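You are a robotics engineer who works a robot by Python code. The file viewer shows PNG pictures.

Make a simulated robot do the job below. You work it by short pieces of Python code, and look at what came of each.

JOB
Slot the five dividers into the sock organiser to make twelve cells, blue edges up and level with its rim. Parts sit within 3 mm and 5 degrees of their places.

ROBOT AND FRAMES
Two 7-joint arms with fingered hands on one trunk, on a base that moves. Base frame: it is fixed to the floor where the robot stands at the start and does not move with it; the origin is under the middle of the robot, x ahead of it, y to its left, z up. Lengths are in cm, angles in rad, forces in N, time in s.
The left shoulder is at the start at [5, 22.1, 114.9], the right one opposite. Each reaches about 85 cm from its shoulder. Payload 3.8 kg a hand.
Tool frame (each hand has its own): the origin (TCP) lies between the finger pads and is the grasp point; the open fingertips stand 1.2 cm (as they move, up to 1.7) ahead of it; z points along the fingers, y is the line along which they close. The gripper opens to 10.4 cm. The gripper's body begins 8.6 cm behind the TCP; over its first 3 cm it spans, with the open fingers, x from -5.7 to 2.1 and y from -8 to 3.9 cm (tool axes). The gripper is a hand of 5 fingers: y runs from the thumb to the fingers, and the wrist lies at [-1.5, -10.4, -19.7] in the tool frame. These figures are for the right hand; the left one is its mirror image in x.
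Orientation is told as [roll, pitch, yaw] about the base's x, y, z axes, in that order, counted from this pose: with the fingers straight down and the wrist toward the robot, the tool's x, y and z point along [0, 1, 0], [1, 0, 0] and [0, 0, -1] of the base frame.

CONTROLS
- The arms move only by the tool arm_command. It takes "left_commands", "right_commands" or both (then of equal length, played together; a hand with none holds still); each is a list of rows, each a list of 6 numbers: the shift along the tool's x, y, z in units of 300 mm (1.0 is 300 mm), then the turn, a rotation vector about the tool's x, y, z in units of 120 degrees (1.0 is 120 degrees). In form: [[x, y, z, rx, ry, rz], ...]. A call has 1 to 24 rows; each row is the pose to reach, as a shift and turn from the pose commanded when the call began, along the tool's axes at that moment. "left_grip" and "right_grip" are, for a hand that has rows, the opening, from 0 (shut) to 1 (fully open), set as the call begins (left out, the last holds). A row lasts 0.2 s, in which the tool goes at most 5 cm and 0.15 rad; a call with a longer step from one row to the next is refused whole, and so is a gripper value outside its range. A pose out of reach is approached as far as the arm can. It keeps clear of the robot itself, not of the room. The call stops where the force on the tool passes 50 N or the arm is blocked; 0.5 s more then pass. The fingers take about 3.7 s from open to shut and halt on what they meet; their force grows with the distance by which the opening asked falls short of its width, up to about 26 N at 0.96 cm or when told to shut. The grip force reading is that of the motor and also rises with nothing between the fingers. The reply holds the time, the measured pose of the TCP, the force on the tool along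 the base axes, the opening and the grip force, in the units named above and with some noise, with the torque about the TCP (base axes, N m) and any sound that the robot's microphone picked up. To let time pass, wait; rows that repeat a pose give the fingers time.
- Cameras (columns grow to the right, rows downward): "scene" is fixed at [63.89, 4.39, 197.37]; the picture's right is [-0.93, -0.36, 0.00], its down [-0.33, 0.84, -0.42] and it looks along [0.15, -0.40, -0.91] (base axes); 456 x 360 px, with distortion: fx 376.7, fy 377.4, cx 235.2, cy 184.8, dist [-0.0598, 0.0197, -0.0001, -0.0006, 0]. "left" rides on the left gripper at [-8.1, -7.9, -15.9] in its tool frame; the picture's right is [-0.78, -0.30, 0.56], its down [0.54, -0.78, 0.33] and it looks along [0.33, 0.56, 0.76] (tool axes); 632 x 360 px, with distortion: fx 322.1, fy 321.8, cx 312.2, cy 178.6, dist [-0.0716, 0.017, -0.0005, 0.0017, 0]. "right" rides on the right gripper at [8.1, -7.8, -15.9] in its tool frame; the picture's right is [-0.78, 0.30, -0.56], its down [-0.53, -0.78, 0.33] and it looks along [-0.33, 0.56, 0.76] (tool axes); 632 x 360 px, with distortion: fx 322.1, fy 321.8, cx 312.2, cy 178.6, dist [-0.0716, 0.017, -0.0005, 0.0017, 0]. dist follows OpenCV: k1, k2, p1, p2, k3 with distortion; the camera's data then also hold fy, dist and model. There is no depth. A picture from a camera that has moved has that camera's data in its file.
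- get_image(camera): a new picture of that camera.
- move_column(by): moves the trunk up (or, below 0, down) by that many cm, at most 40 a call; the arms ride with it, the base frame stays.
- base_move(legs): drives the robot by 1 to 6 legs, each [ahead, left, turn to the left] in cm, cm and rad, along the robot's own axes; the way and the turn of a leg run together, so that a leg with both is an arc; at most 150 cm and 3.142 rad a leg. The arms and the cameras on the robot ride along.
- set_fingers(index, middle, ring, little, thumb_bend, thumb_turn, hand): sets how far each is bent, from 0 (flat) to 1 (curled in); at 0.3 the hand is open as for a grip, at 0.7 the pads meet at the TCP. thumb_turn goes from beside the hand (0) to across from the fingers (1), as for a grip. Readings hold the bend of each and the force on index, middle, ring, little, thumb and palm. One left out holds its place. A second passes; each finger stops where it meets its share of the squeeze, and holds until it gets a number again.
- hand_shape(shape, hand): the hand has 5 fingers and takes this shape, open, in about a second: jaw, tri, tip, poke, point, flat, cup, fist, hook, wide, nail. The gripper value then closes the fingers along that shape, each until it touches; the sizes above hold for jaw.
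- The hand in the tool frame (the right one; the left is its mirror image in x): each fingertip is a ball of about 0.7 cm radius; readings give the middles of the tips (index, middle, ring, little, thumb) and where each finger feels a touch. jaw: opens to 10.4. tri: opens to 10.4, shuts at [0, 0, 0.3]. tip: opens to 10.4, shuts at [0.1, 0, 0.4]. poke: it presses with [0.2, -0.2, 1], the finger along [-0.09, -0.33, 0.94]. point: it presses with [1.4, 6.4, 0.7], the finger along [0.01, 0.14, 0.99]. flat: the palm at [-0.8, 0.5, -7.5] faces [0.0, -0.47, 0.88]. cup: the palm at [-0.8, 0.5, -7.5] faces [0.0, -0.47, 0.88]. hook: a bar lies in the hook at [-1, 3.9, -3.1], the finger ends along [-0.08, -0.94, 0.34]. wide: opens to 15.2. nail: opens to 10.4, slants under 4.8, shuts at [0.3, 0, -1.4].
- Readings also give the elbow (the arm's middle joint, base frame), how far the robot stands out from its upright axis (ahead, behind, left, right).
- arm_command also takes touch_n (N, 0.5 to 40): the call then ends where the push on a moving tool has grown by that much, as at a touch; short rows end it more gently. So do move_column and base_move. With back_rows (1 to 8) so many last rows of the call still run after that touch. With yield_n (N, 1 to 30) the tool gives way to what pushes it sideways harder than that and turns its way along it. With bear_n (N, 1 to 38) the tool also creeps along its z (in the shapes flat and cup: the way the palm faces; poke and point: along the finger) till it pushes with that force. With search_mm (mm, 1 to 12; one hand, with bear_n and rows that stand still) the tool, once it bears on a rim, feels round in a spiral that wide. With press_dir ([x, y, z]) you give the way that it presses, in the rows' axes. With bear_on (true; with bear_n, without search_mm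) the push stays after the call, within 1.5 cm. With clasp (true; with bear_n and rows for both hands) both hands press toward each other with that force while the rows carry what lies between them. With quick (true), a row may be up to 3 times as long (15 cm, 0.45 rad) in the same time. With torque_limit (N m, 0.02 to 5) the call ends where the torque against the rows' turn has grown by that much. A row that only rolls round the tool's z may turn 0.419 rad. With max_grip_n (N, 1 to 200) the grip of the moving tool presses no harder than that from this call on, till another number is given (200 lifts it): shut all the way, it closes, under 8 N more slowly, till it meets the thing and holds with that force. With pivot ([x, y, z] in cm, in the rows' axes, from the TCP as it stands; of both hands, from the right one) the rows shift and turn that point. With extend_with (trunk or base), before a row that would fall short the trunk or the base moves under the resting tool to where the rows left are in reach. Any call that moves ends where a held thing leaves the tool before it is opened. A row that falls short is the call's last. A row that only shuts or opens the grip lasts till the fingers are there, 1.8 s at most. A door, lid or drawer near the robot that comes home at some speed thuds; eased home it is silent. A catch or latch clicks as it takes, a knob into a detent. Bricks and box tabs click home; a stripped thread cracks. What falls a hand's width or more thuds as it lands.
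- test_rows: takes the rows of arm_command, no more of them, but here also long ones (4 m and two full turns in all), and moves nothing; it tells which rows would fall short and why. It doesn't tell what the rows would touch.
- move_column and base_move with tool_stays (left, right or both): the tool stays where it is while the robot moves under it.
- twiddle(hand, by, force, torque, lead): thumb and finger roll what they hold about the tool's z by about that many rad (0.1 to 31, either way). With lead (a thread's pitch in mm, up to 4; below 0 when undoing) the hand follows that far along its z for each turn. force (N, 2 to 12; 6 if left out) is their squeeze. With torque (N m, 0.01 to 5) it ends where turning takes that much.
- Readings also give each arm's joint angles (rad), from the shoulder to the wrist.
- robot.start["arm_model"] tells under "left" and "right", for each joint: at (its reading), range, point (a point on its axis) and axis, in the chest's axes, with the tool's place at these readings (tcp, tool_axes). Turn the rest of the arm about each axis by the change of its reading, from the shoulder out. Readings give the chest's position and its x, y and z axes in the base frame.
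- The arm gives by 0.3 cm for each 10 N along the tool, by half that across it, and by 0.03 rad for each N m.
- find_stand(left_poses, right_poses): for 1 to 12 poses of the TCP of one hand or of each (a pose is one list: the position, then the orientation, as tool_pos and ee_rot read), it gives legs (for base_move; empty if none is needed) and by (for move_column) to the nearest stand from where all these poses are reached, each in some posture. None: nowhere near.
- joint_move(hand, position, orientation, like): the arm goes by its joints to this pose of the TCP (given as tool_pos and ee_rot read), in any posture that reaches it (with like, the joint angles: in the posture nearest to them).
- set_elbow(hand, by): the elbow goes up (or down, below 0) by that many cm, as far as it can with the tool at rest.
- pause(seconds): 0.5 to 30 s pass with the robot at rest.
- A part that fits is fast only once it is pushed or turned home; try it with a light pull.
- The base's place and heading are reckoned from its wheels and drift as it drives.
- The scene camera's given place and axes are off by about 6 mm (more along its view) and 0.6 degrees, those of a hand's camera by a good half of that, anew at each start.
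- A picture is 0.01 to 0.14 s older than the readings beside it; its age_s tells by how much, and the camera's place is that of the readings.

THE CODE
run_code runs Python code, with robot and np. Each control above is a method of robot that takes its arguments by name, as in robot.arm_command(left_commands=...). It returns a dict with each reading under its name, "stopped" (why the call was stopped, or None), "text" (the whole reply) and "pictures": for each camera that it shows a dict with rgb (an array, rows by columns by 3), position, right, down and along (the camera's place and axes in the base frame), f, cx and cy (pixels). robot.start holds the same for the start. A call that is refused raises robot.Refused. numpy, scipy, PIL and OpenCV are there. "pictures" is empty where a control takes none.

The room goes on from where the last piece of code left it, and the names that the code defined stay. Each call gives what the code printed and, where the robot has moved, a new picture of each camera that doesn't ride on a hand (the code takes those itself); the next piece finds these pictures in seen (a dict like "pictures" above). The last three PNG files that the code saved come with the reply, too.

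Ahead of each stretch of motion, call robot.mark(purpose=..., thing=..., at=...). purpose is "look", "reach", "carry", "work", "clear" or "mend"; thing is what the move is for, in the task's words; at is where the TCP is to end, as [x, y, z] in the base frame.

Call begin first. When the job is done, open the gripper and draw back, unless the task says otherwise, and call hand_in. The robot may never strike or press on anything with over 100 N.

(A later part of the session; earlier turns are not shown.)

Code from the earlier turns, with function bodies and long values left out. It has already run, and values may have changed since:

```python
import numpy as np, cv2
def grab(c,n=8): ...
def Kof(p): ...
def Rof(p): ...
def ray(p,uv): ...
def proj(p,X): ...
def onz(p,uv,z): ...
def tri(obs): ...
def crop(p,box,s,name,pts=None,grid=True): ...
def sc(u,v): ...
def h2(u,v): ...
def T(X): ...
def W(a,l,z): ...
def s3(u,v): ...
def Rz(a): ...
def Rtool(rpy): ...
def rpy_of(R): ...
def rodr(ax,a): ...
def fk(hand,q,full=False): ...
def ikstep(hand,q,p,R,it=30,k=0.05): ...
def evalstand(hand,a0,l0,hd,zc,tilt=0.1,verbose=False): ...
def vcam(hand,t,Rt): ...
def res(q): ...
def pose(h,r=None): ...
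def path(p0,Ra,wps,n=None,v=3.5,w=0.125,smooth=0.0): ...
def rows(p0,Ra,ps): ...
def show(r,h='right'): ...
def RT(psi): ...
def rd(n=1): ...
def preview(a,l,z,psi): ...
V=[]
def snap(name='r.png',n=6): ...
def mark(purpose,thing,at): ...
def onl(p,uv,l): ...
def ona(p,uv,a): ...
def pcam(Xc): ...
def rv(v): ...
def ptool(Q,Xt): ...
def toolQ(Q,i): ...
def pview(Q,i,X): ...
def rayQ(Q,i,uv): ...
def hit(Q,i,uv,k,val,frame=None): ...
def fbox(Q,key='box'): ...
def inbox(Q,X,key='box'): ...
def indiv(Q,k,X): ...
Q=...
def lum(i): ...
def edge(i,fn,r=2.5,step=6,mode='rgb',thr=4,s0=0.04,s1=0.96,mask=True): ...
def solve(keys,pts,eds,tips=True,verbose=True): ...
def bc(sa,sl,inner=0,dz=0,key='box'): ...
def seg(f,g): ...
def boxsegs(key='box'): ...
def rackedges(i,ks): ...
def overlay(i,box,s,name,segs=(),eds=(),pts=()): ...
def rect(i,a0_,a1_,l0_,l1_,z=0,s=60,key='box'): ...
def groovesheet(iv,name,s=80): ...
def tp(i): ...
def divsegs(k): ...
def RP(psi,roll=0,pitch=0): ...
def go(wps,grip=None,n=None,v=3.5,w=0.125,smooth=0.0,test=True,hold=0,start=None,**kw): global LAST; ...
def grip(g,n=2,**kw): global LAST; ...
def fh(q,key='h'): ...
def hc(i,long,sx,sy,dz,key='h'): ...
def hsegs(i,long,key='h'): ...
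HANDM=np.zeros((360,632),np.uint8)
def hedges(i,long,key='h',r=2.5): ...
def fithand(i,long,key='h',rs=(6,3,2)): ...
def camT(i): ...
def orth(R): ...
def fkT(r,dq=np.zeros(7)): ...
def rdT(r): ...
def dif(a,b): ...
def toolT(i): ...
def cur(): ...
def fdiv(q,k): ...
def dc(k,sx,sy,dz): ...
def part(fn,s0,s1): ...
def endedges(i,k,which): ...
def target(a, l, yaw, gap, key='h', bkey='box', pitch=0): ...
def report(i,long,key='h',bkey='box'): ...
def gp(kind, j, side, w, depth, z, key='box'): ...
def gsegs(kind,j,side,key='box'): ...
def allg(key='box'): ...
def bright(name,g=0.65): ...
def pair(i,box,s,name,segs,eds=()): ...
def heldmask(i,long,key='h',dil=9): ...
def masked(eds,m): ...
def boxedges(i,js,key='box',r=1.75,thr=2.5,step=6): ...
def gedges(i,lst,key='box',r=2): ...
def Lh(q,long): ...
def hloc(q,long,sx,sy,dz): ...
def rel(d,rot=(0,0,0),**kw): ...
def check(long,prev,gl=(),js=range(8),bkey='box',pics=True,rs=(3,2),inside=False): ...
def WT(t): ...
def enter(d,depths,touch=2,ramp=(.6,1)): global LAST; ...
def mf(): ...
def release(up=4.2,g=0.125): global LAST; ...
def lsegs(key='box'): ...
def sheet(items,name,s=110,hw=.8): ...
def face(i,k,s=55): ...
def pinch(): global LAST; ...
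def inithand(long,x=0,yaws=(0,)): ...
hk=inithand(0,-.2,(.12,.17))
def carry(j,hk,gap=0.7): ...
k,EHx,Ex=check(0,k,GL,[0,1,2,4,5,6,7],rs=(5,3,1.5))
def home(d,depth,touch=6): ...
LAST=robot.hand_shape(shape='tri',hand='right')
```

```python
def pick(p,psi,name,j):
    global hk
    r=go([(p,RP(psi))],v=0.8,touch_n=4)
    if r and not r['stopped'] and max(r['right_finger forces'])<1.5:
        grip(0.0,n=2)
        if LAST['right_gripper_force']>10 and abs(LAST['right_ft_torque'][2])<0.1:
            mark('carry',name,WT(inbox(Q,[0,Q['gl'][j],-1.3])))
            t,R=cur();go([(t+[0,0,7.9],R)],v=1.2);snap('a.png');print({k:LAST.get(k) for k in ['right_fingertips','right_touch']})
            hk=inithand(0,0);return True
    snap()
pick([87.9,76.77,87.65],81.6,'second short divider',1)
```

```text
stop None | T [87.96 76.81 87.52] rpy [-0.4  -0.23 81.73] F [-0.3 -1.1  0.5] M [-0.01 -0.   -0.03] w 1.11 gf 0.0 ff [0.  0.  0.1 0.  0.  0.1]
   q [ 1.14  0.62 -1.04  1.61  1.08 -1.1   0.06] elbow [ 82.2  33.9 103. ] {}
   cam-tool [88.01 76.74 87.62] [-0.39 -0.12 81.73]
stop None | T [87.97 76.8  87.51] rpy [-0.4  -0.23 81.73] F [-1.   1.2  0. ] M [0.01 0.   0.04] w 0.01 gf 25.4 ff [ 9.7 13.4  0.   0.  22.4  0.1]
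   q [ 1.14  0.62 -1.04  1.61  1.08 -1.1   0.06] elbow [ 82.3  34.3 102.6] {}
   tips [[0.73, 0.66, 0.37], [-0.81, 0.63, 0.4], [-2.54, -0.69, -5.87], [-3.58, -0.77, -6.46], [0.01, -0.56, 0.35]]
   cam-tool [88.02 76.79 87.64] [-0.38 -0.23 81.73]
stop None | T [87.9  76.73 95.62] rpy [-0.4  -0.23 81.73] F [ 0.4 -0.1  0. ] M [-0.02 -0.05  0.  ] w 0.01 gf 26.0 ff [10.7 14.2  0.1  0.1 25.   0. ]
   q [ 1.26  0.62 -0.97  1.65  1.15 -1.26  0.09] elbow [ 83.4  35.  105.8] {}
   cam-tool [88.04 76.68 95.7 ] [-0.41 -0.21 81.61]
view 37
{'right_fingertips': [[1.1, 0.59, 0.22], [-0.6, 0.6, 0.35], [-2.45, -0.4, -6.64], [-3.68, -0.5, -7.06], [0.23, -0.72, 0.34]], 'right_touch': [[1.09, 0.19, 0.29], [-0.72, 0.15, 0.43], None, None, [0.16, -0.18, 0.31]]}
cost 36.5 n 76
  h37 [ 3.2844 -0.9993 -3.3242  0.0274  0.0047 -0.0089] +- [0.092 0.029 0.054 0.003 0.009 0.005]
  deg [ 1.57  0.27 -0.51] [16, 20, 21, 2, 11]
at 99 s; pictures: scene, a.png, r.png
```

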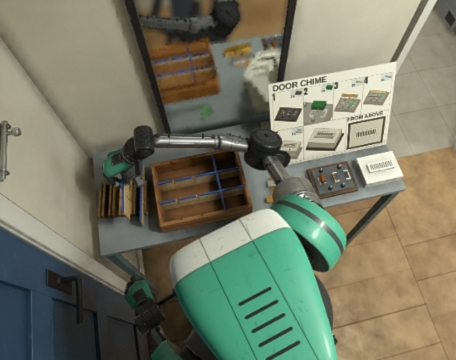

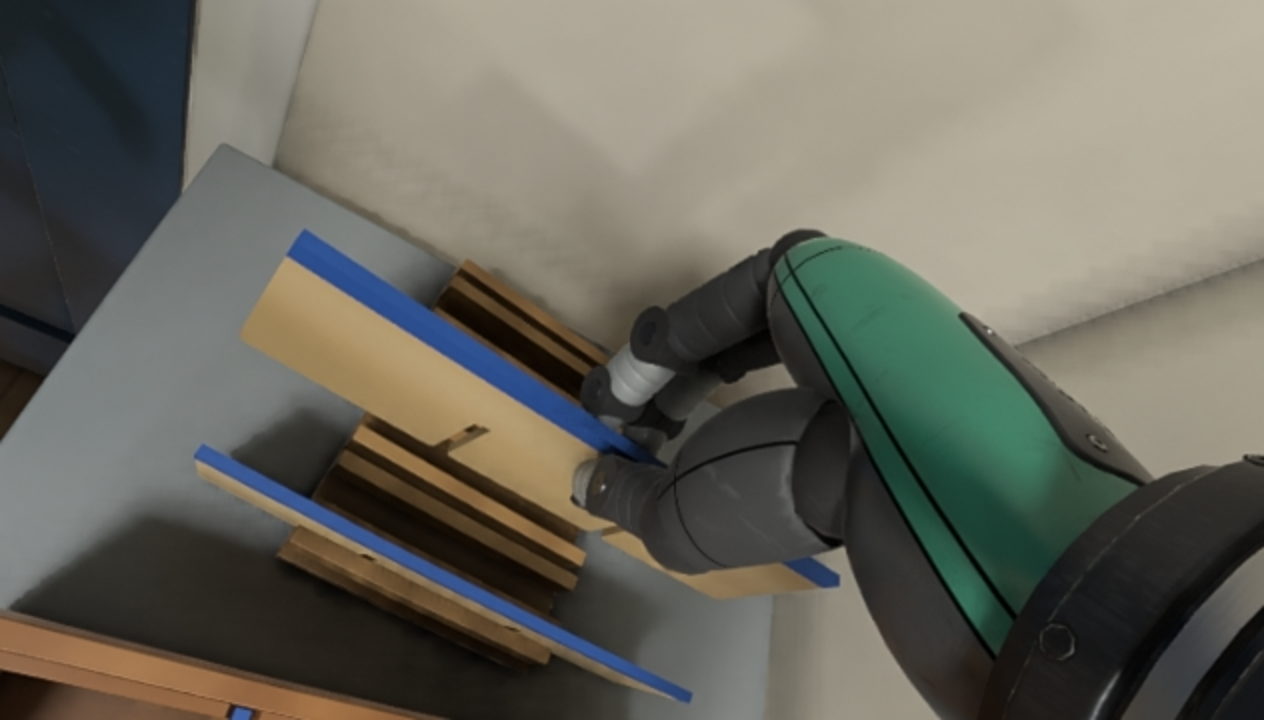

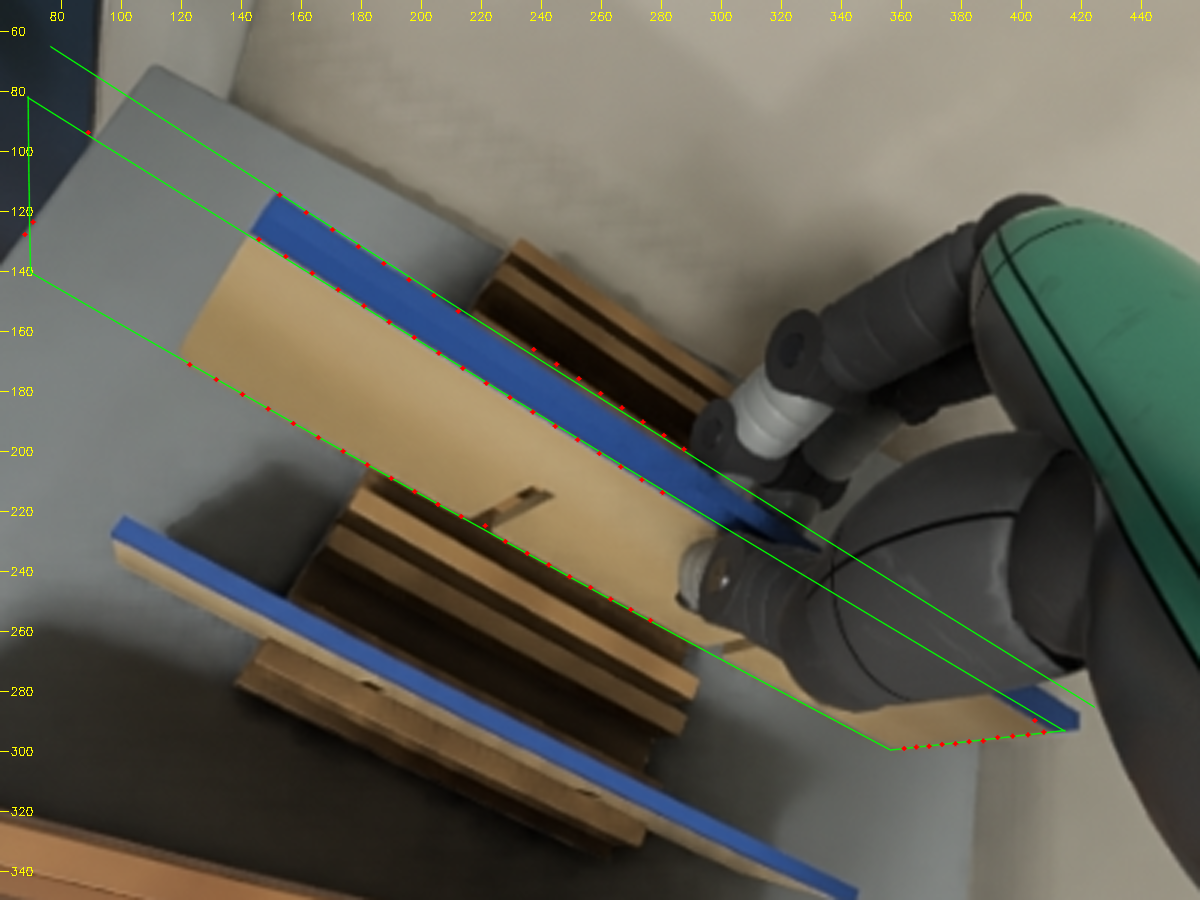

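```python
HANDM_OPEN=HANDM.copy()
HANDM=np.zeros((360,632),np.uint8)
cv2.fillPoly(HANDM,[(np.array([(560,500),(570,390),(610,335),(650,290),(760,235),(800,218),(900,242),(1000,318),(1150,465),(1264,440),(1264,720),(918,720),(872,645),(845,590),(838,555),(800,565),(740,573),(690,584),(645,572),(630,547),(590,525),(562,512)])/2).astype(np.int32)],1)
def manhand(i,long,pts):
    k='h%d'%i;Q[k]=np.array([0,0.1,-1.3,0,0,0.])
    solve([k],[(i,hc(i,long,*c,key=k),h2(*uv),1) for c,uv in pts],[],verbose=False)
    E=fithand(i,long,k,rs=(3,2,1.5));overlay(i,(60,50,460,350),3,'r.png',segs=hsegs(i,long,k),eds=E);return k
hk=manhand(37,0,[((-1,1,0),(305,228)),((-1,-1,2),(239,337)),((1,-1,2),(717,599)),((1,1,0),(839,576)),((1,-1,0),(839,586))])
```

```text
cost 3.5 n 86
  h37 [ 0.2635  0.0055 -1.3337  0.0688  0.0969 -0.0501] +- [0.023 0.03  0.053 0.003 0.004 0.002]
  deg [ 3.94  5.55 -2.87] [16, 18, 27, 9, 10]
at 99 s; pictures: r.png
```

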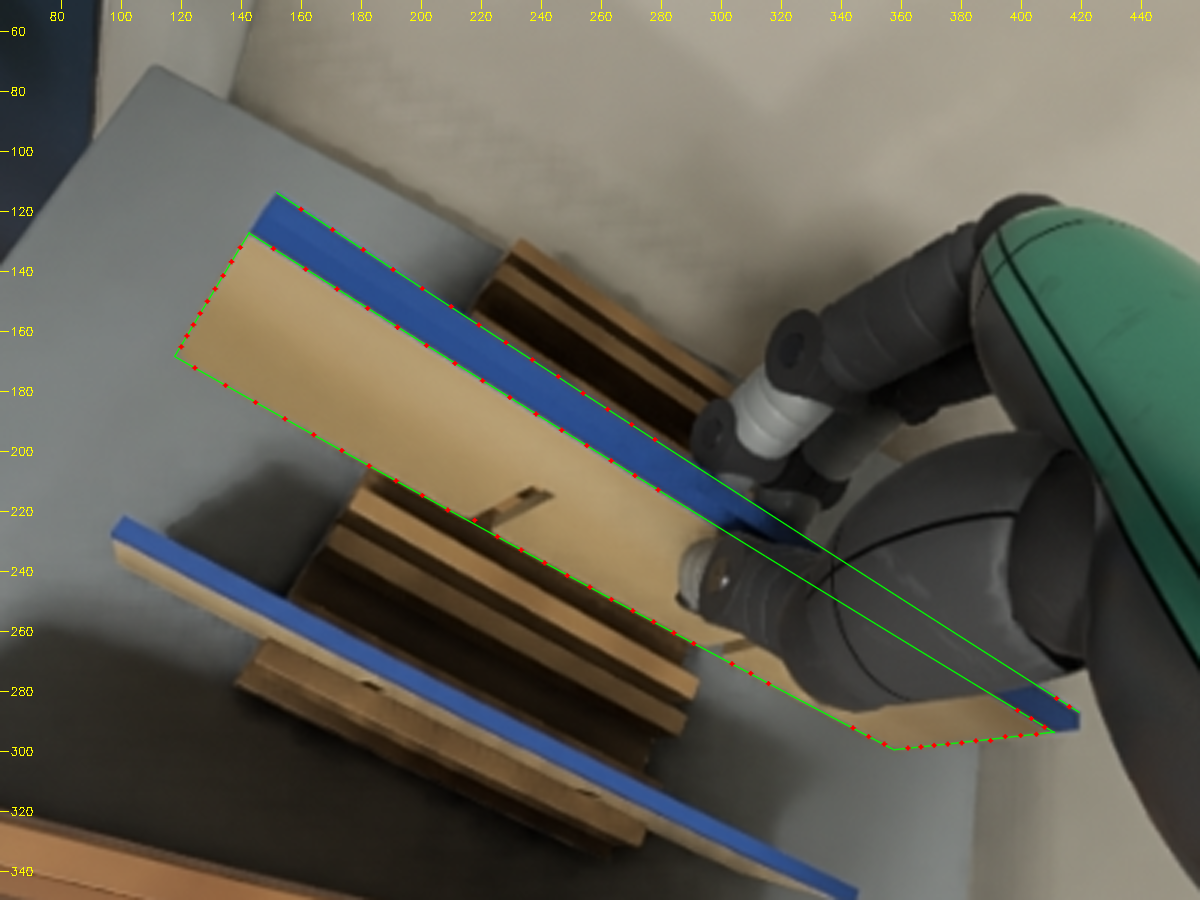

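```python
def carry(j,hk,gap=0.7):
    global TG
    TG=tg=target(0.06,Q['gl'][j]-0.09,0,gap,hk);t,R=cur()
    mid=(t*.2+tg[0]*.8+[0,0,.8],tg[1])
    r=go([mid,tg],smooth=1,v=2.6,hold=1)
    if r: snap();print('target-actual',dif(TG,cur()).round(2))
    return r
if carry(1,hk):
    GL=[('l',1,1,0),('l',1,1,1),('l',1,-1,0),('l',1,-1,1)]
    k,EHx,Ex=check(0,hk,GL,[0,1,2,4,5,6,7],rs=(5,3,1.5))
    overlay(len(V)-1,(0,0,460,360),3,'a.png',eds=Ex+EHx,segs=lsegs());bright('a.png')
```

```text
stop None | T [84.95 55.8  94.3 ] rpy [-5.27 -4.3  86.25] F [0.3 0.1 0.2] M [-0.    0.01  0.03] w 0.01 gf 25.7 ff [12.5 12.5  0.1  0.  25.   0. ]
   q [ 0.88  1.52 -0.79  2.32  1.47 -0.83 -0.07] elbow [ 76.5  11.6 113.9] {}
   cam-tool [84.96 55.65 94.38] [-5.2  -4.22 86.19]
view 38
target-actual [ 0.16  0.02  0.09 -0.16 -0.25  0.22]
  h [ 0.03 -0.06 -1.57] [ 3.26  7.73 -4.33] [3, 3, 5, 9, 1] v [0.02 0.1  0.1 ] [ 0.07 -0.08 -0.  ]
   near bottom [-10.33   1.17   1.37]
   far bottom [10.13  1.66  0.56]
   near top [-10.09   1.08   7.32]
   far top [10.36  1.57  6.52]
at 101 s; pictures: scene, b.png, c.png, a.png
```

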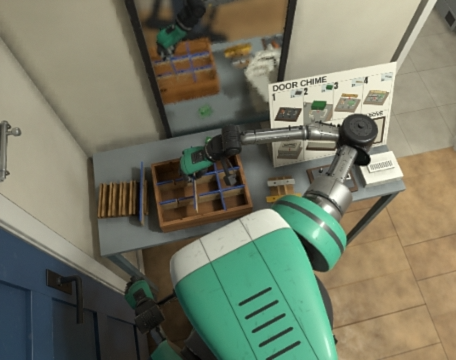

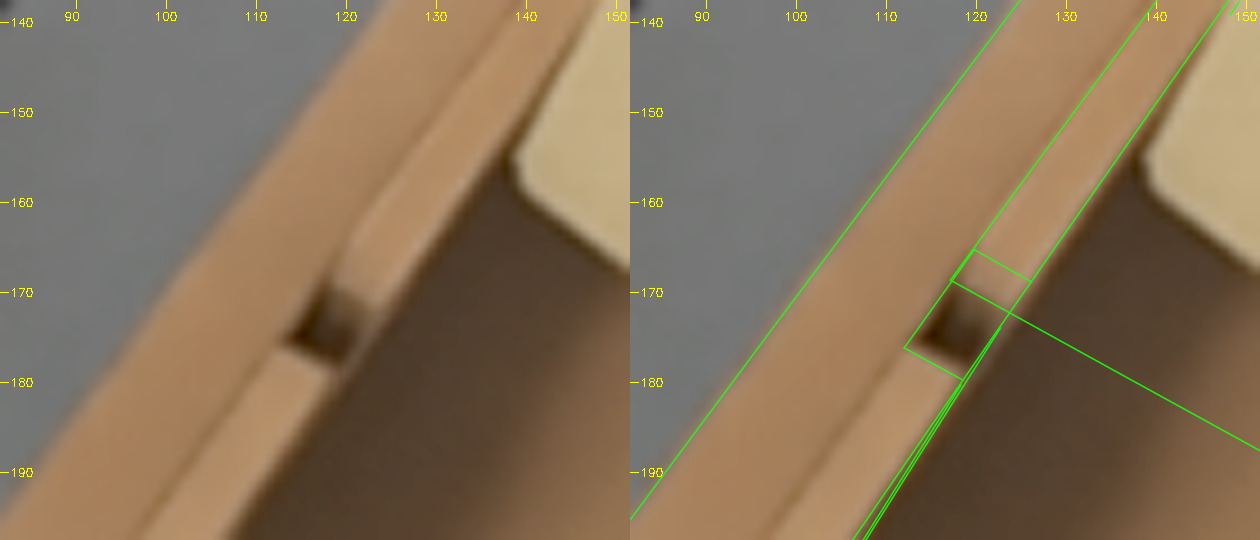

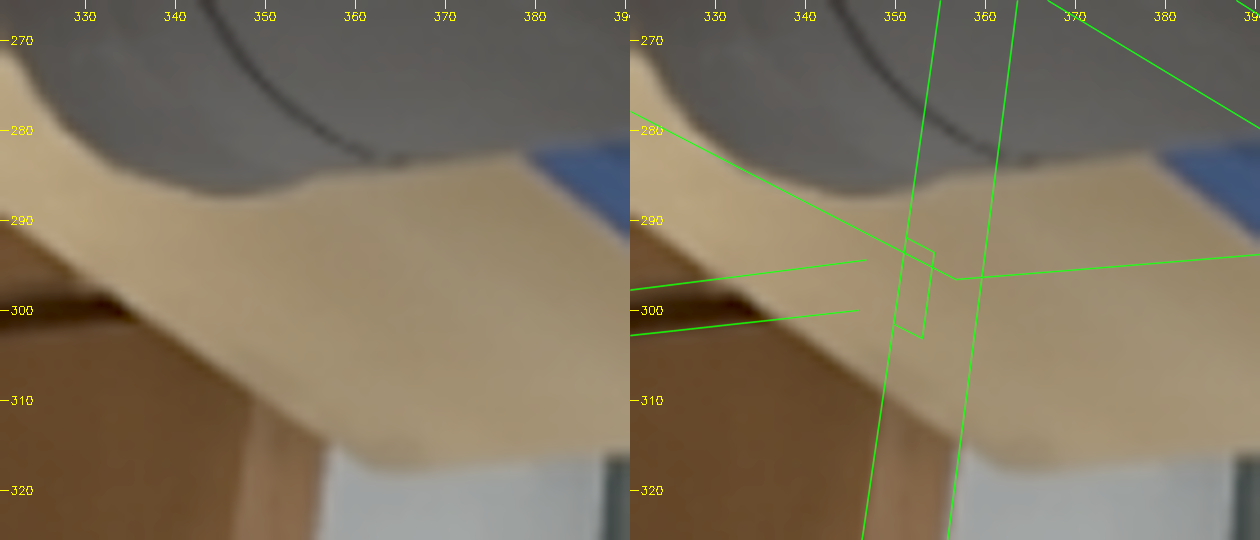

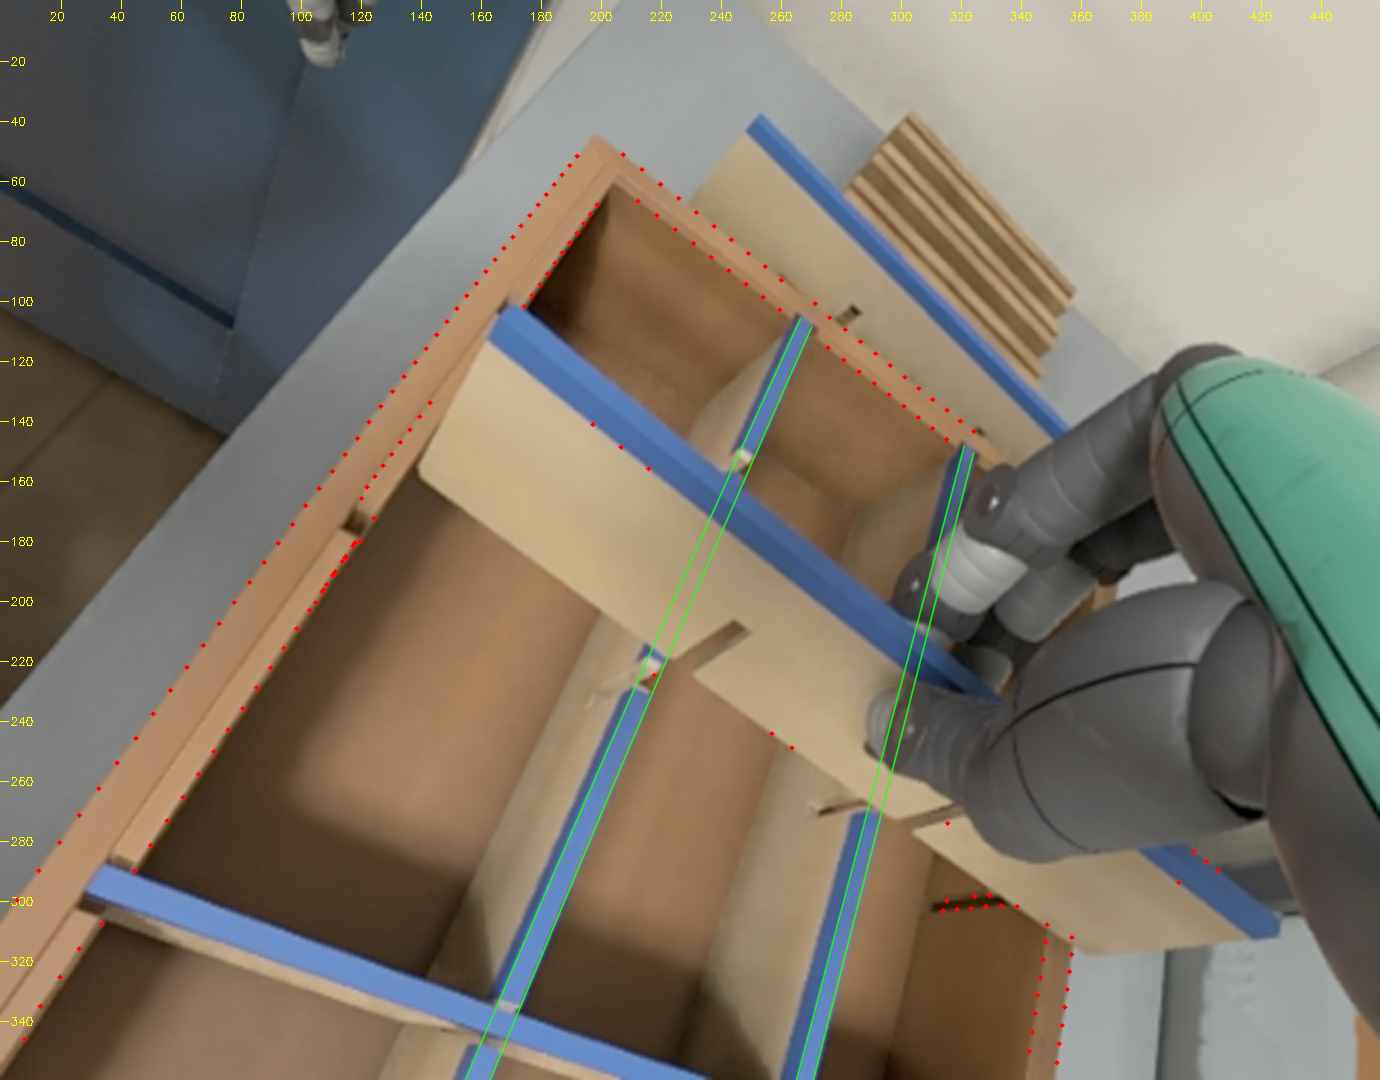

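```python
print({k_:LAST.get(k_) for k_ in ['right_bend','right_fingertips','right_touch']})
f3=lambda u,v:(u*2/3,v*2/3)
k=manhand(38,0,[((-1,1,0),f3(513,303)),((-1,-1,2),f3(414,472)),((1,-1,2),f3(1088,955)),((1,1,0),f3(1280,917)),((1,-1,0),f3(1279,936))])
report(38,0,k)
p=grab('right',3);print(np.abs(p['rgb'].astype(float)-V[38]['rgb']).max())
```

```text
{'right_bend': [0.7, 0.7, 1.0, 1.0, 0.72, 1.0], 'right_fingertips': [[0.72, 0.69, 0.36], [-0.93, 0.56, 0.48], [-2.45, -0.4, -6.64], [-3.68, -0.5, -7.06], [0.27, -0.61, 0.3]], 'right_touch': [[0.79, 0.34, 0.29], [-0.91, 0.17, 0.27], None, None, [0.14, -0.13, 0.29]]}
cost 4.3 n 101
  h38 [ 0.1134  0.1099 -1.3695  0.0896  0.0412  0.0954] +- [0.025 0.028 0.041 0.003 0.004 0.003]
  deg [5.13 2.36 5.47] [19, 22, 33, 10, 11]
   near bottom [-9.76  2.98  0.29]
   far bottom [10.46 -0.12  1.26]
   near top [-10.03   3.07   6.24]
   far top [10.19 -0.03  7.21]
10.0
at 101 s; pictures: r.png
```

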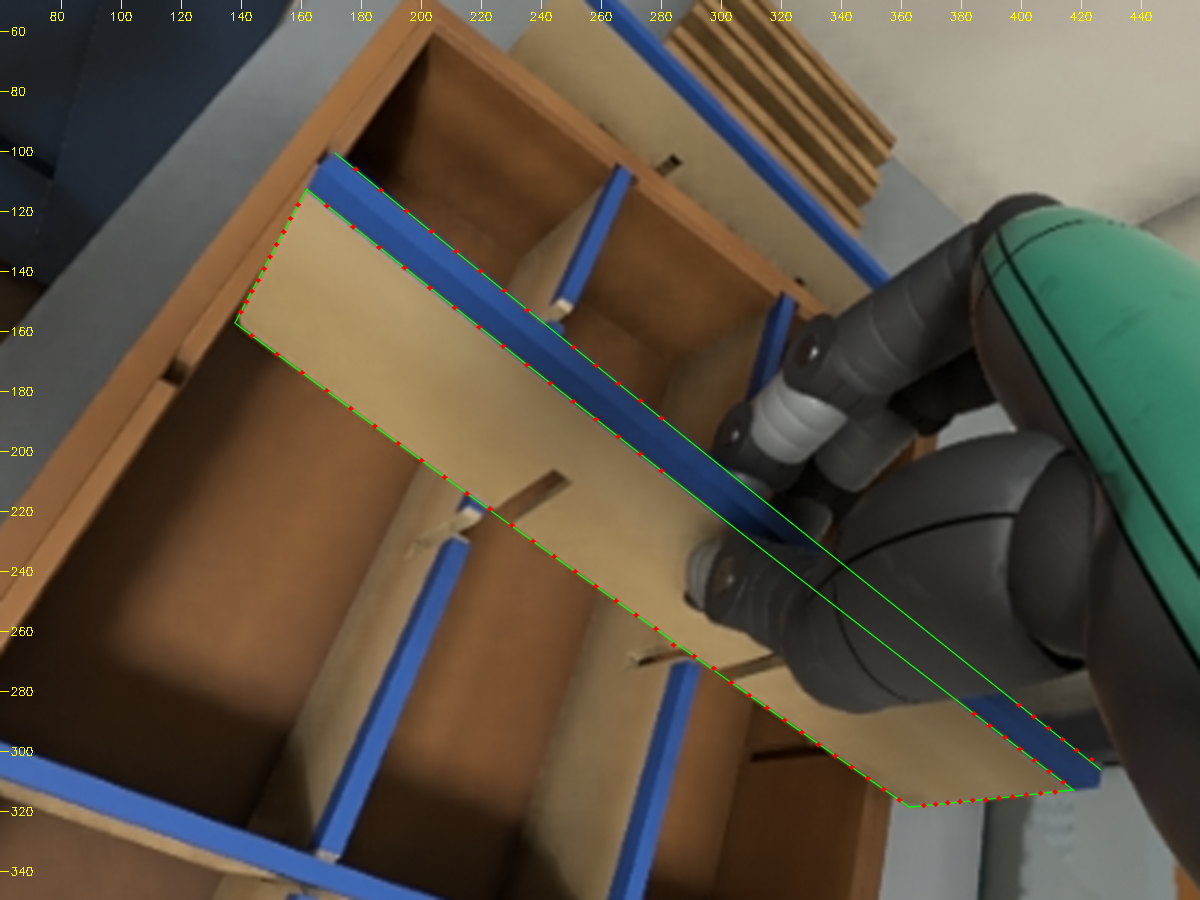

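```python
i=38;tg=target(0,1.45,0,0.4,k);d=dif(tg,toolQ(Q,i));res_=dif(TG,cur());d-=0.5*res_;print(d.round(2))
rel(d[:3],d[3:],n=4,hold=1);snap('a.png');print({k_:LAST.get(k_) for k_ in ['right_bend','right_fingertips']})
k,EHx,Ex=check(0,k,GL,[0,1,2,4,5,6,7],rs=(5,3,1.5))
```

```text
[-0.22 -0.03 -0.42  0.77  2.79  8.61]
stop None | T [84.81 55.74 93.87] rpy [-2.52 -4.98 94.62] F [0.2 0.2 0.2] M [0.03 0.02 0.02] w 0.01 gf 26.1 ff [ 8.3 14.8  0.   0.  23.1  0. ]
   q [ 0.87  1.5  -0.79  2.23  1.7  -0.85 -0.36] elbow [ 77.   12.4 113.3] {}
   cam-tool [84.81 55.69 94.03] [-2.49 -4.97 94.52]
view 39
{'right_bend': [0.7, 0.7, 1.0, 1.0, 0.71, 1.0], 'right_fingertips': [[0.84, 0.64, 0.31], [-0.73, 0.67, 0.41], [-2.45, -0.4, -6.64], [-3.68, -0.5, -7.06], [-0.16, -0.65, 0.33]]}
  h [-0.19 -0.17 -1.95] [5.65 6.11 2.66] [1, 3, 4, 7, 2] v [-0.08  0.04  0.02] [0.05 0.06 0.03]
   near bottom [-10.4    0.55   1.6 ]
   far bottom [10.01  1.55  0.25]
   near top [-10.01   0.64   7.54]
   far top [10.4   1.64  6.19]
at 103 s; pictures: scene, a.png, b.png, c.png
```

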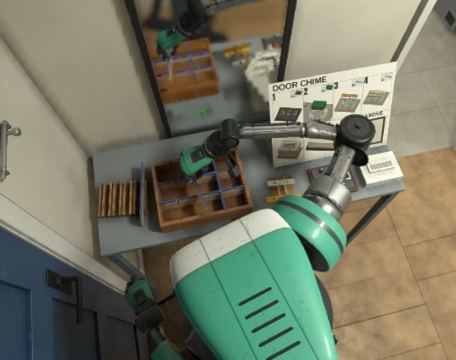

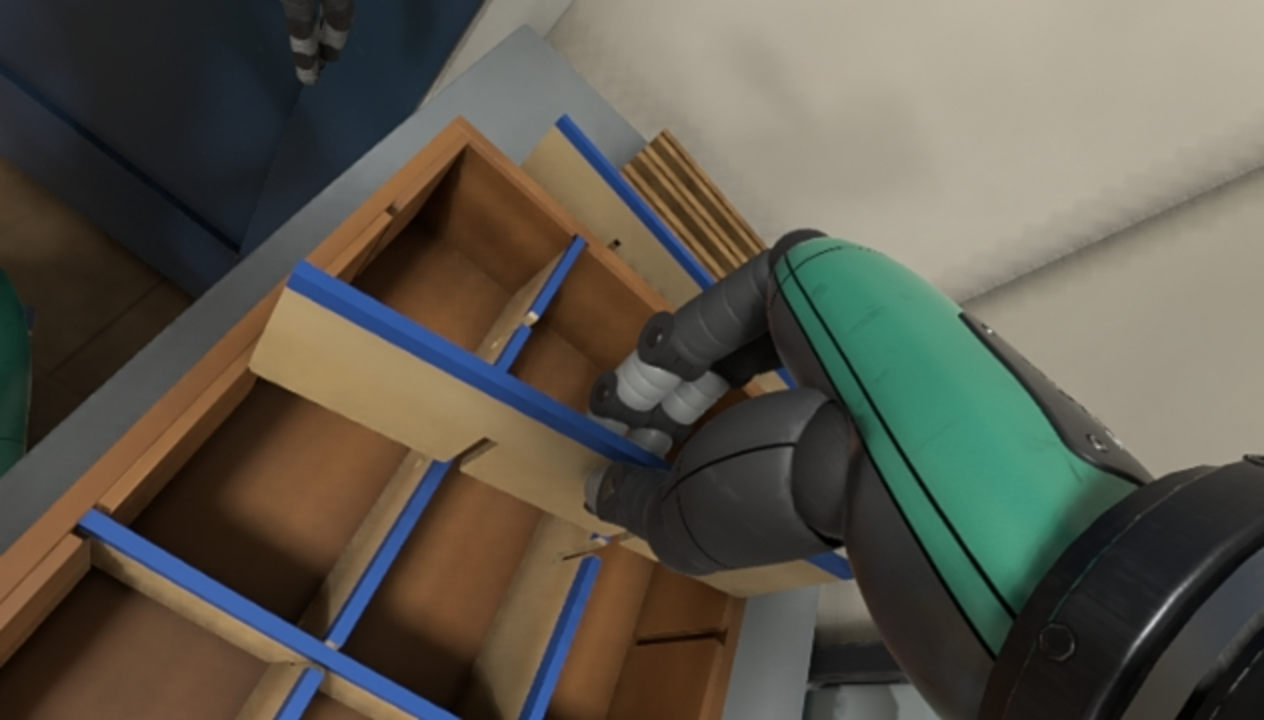

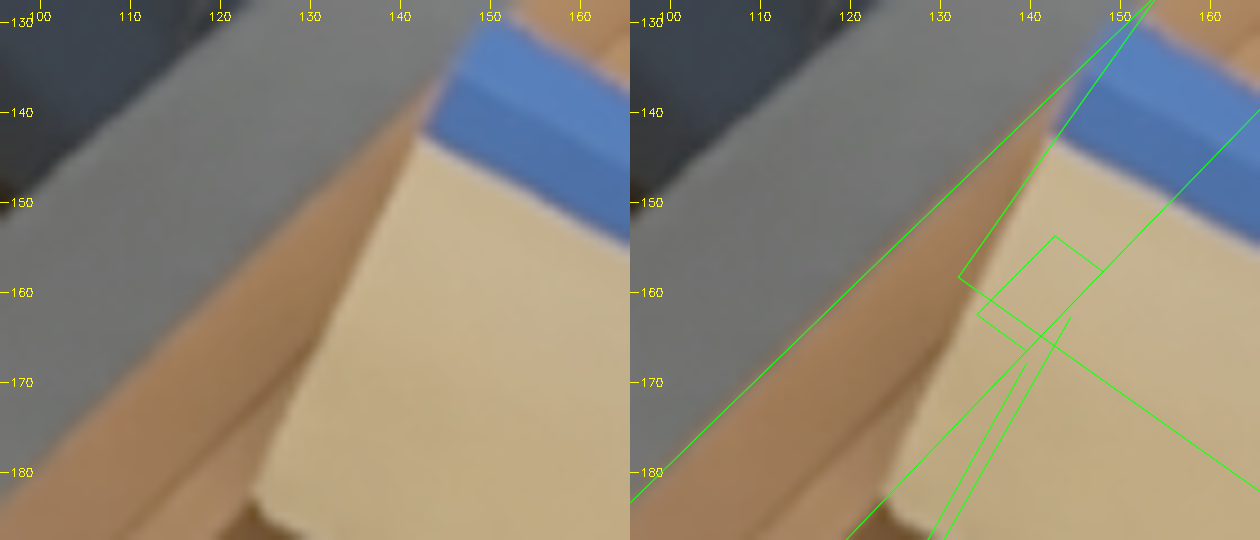

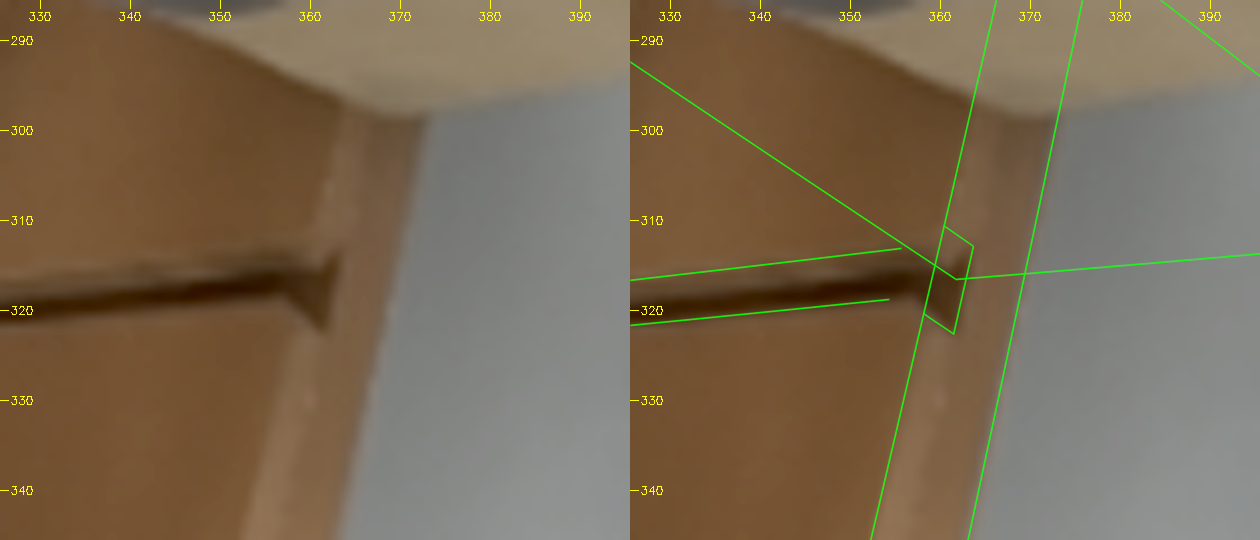

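```python
k=manhand(39,0,[((-1,1,0),(302,258)),((-1,-1,2),(246,368)),((1,-1,2),(734,598))]);report(39,0,k)
LAST=robot.set_fingers(ring=1.0,little=1.0,hand='right');show(LAST);print({k_:LAST.get(k_) for k_ in ['right_shape','right_bend','right_fingertips']});snap('a.png');
```

```text
cost 3.1 n 82
  h39 [-0.0289  0.0189 -1.3661  0.0841  0.0382 -0.0878] +- [0.024 0.028 0.056 0.003 0.005 0.002]
  deg [ 4.82  2.19 -5.03] [14, 18, 25, 9, 10]
   near bottom [-9.99 -0.46  0.26]
   far bottom [10.15  3.22  0.42]
   near top [-10.03  -0.47   6.21]
   far top [10.11  3.2   6.38]
stop None | T [84.81 55.74 93.88] rpy [-2.46 -4.87 94.5 ] F [-0.3  0.2  0. ] M [-0.01  0.02 -0.01] w 0.13 gf 23.9 ff [ 8.9 15.   0.   0.  23.7  0. ]
   q [ 0.87  1.5  -0.79  2.23  1.69 -0.85 -0.36] elbow [ 77.   12.4 113.3] {}
{'right_shape': 'fingers', 'right_bend': [0.7, 0.7, 1.0, 1.0, 0.71, 1.0], 'right_fingertips': [[0.89, 0.54, 0.32], [-0.73, 0.67, 0.41], [-2.51, -0.88, -6.2], [-3.54, -0.91, -6.87], [-0.16, -0.65, 0.33]]}
view 40
at 104 s; pictures: scene, r.png, a.png
```

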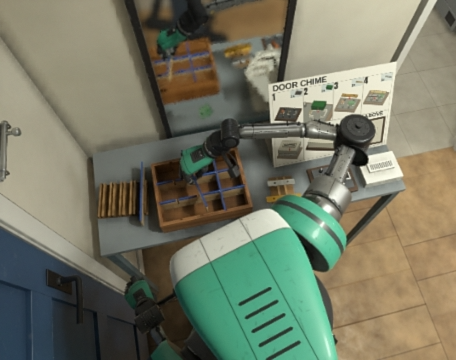

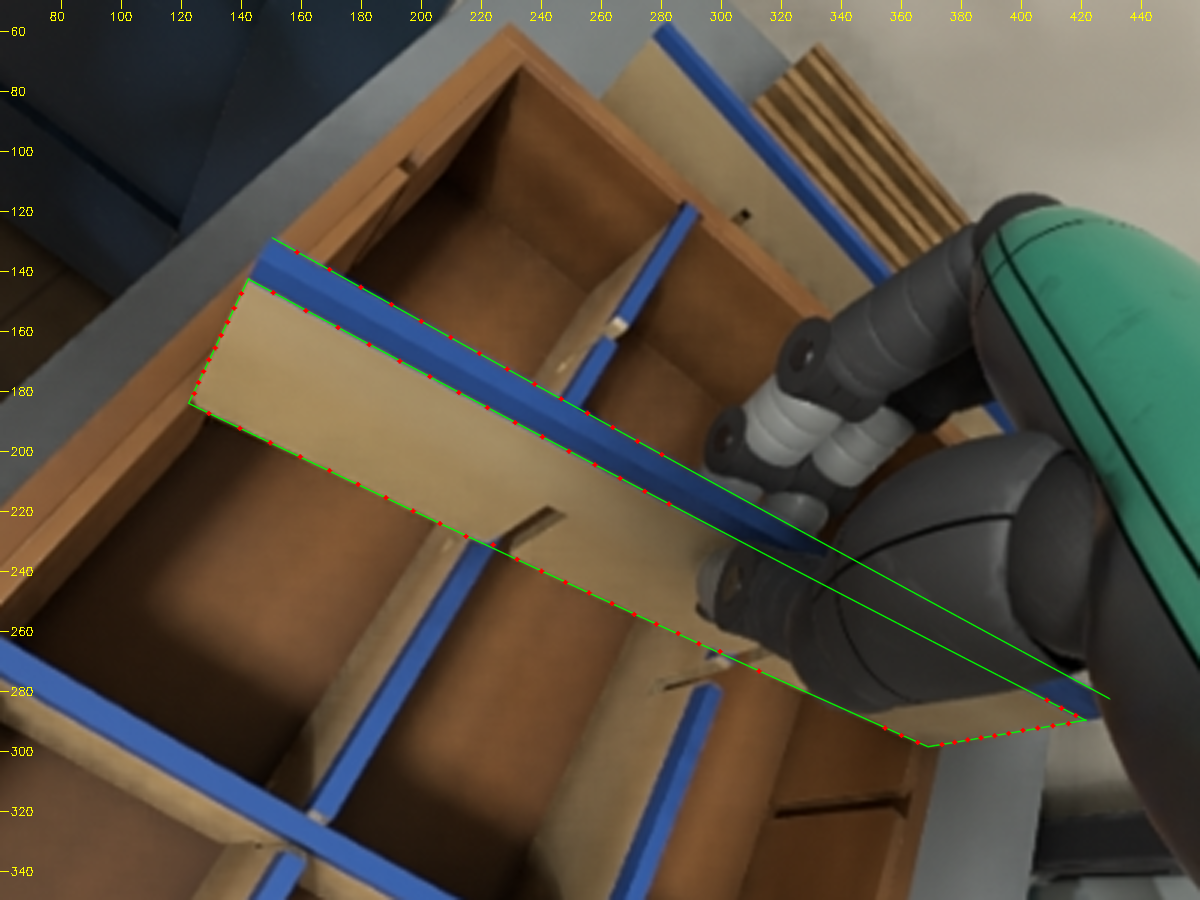

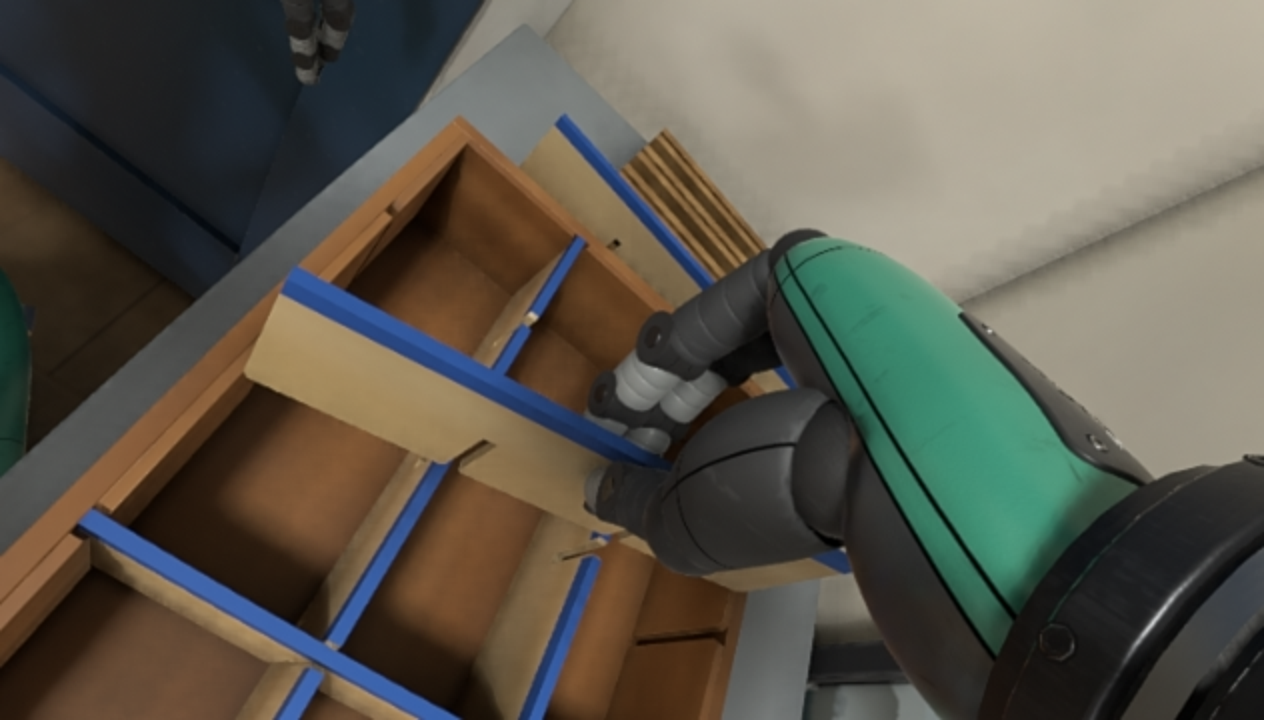

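```python
k=manhand(40,0,[((-1,1,0),(296,266)),((-1,-1,2),(241,375)),((1,-1,2),(735,592))])
k,EHx,Ex=check(0,k,GL,[0,1,2,4,5,6,7],rs=(3,1.5),pics=False)
i=40;tg=target(0,1.45,0,0.33,k);d=dif(tg,toolQ(Q,i));print(d.round(2));c0=cur()
rel(d[:3],d[3:],n=4,hold=1);snap('a.png');print({k_:LAST.get(k_) for k_ in ['right_bend','right_fingertips']},dif(cur(),c0).round(2))
k,EHx,Ex=check(0,k,GL,[0,1,2,4,5,6,7],rs=(5,3,1.5))
```

```text
cost 2.8 n 79
  h40 [ 0.0127  0.0224 -1.3528  0.0842  0.0351 -0.1083] +- [0.024 0.028 0.059 0.003 0.005 0.002]
  deg [ 4.83  2.01 -6.21] [14, 17, 23, 9, 10]
  h [ 0.01  0.02 -1.35] [ 4.83  2.01 -6.21] [14, 17, 23, 9, 10] v [-0.03  0.04  0.03] [ 0.06  0.05 -0.01]
   near bottom [-9.97 -0.65  0.2 ]
   far bottom [10.1   3.43  0.46]
   near top [-10.04  -0.66   6.16]
   far top [10.02  3.42  6.42]
[  0.01   0.06  -0.    -0.07   0.73 -11.5 ]
stop None | T [84.73 55.91 94.13] rpy [-1.78 -5.16 83.16] F [ 0.4  0.8 -0.4] M [0.03 0.02 0.03] w 0.13 gf 24.3 ff [ 8.9 14.9  0.   0.  23.7  0. ]
   q [ 0.86  1.53 -0.79  2.31  1.48 -0.81 -0.02] elbow [ 76.4  11.6 113.9] {}
   cam-tool [84.88 55.82 94.02] [-1.92 -5.08 83.08]
view 41
{'right_bend': [0.7, 0.7, 1.0, 1.0, 0.71, 1.0], 'right_fingertips': [[0.89, 0.54, 0.32], [-0.73, 0.67, 0.41], [-2.51, -0.88, -6.2], [-3.54, -0.91, -6.87], [-0.16, -0.65, 0.33]]} [  0.13   0.12  -0.01   0.14   0.59 -11.42]
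  h [ 0.01  0.02 -1.35] [ 4.88  2.06 -6.23] [14, 17, 24, 9, 10] v [-0.08  0.08  0.05] [0.07 0.04 0.07]
   near bottom [-10.16   1.53   0.32]
   far bottom [10.32  1.6   0.36]
   near top [-10.17   1.52   6.28]
   far top [10.31  1.58  6.32]
at 105 s; pictures: scene, a.png, b.png, c.png
```

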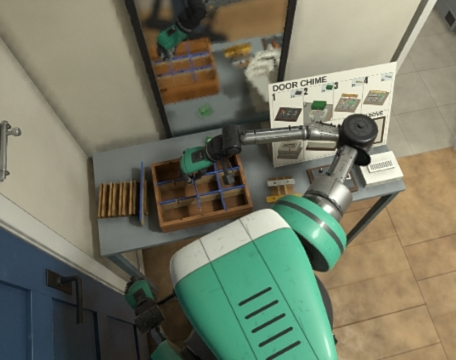

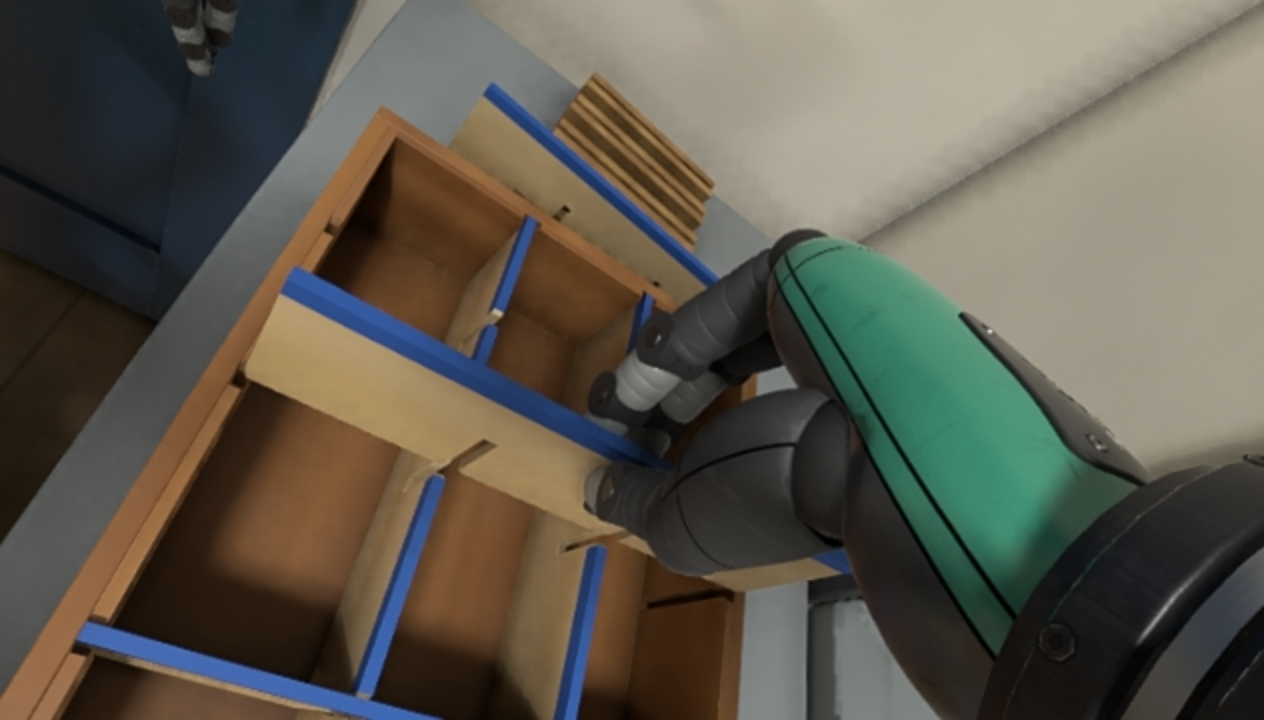

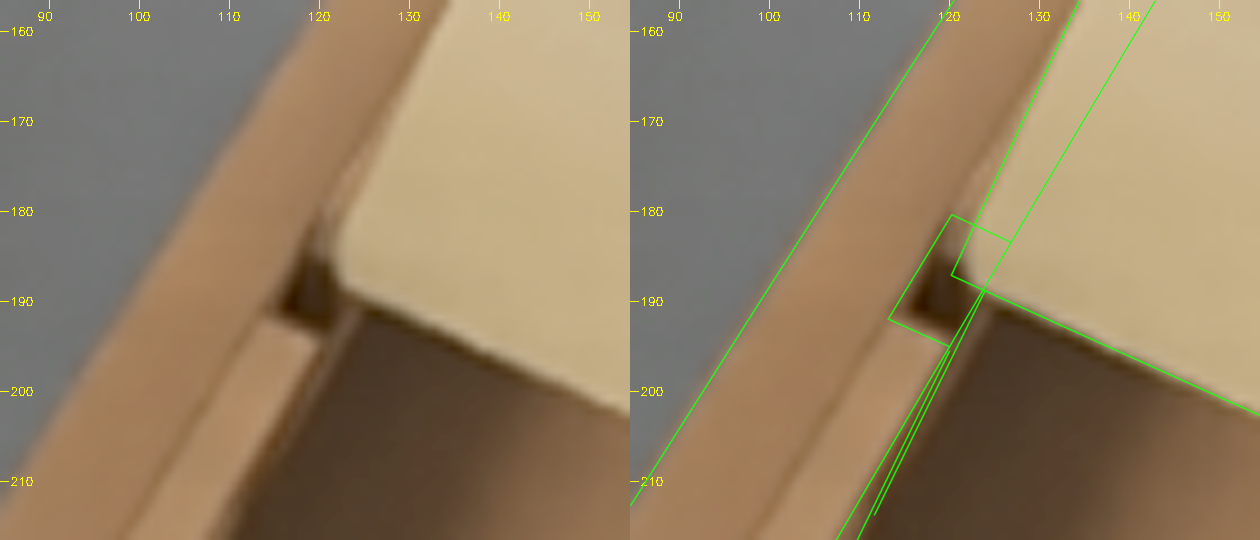

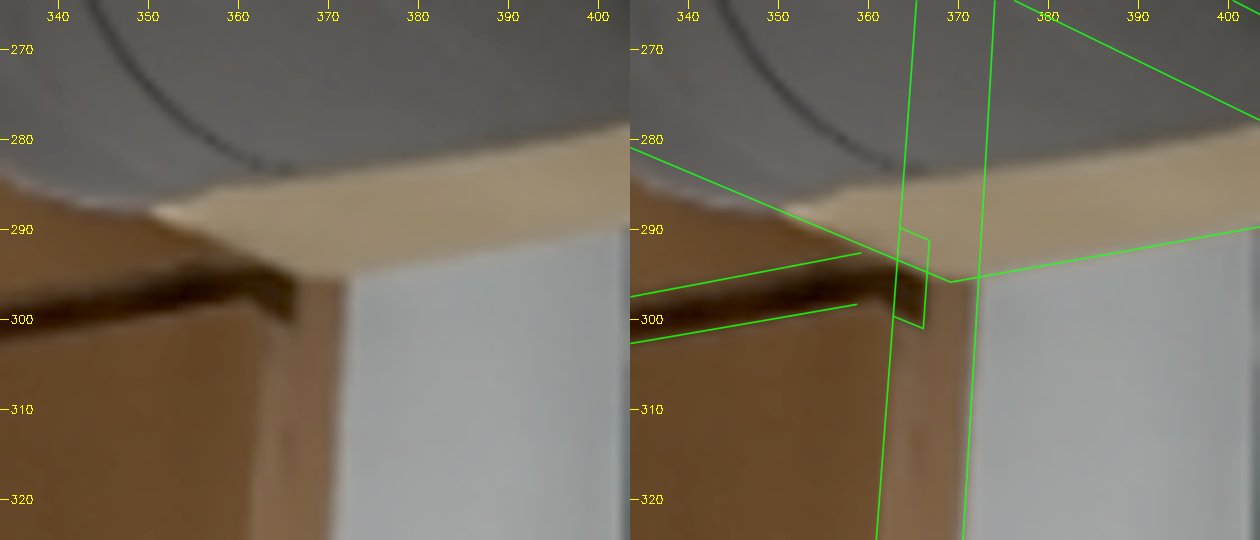

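```python
i=len(V)-1;tg=target(0,1.45,0,0.33,k);d=dif(tg,toolQ(Q,i))*0.75;print(d.round(2))
enter(d,[0.03,0.1,.25,.5,.75,1.0,1.3,1.65,2.0],touch=3);snap('a.png')
k,EHx,Ex=check(0,k,GL,[0,1,2,4,5,6,7],rs=(5,3,1.5),pics=False)
```

```text
[-0.05 -0.08 -0.01 -0.12  0.07 -0.14]
stop stopped in row 7 (right hand): the force on the tool changed by as much as was asked; the commanded pose now lies on the row's line, as far along as the tool got | T [84.68 55.75 92.99] rpy [-1.95 -4.58 83.22] F [-0.9 -0.4 -0.2] M [-0.01 -0.03 -0.01] w 0.12 gf 23.8 ff [ 9.2 14.9  0.   0.  24.1  0.1]
   q [ 0.84  1.52 -0.8   2.31  1.46 -0.8  -0.02] elbow [ 76.7  11.8 113.5] {}
   moved [-0.16 -0.15 -0.96 -0.57  0.1   0.1 ]
view 42
  h [ 0.02  0.02 -1.37] [ 4.67  1.73 -6.14] [14, 17, 23, 9, 10] v [0.   0.08 0.06] [0.09 0.03 0.01]
   near bottom [-10.22   1.36  -0.66]
   far bottom [10.26  1.4  -0.54]
   near top [-10.25   1.38   5.29]
   far top [10.22  1.42  5.42]
at 107 s; pictures: scene, a.png
```

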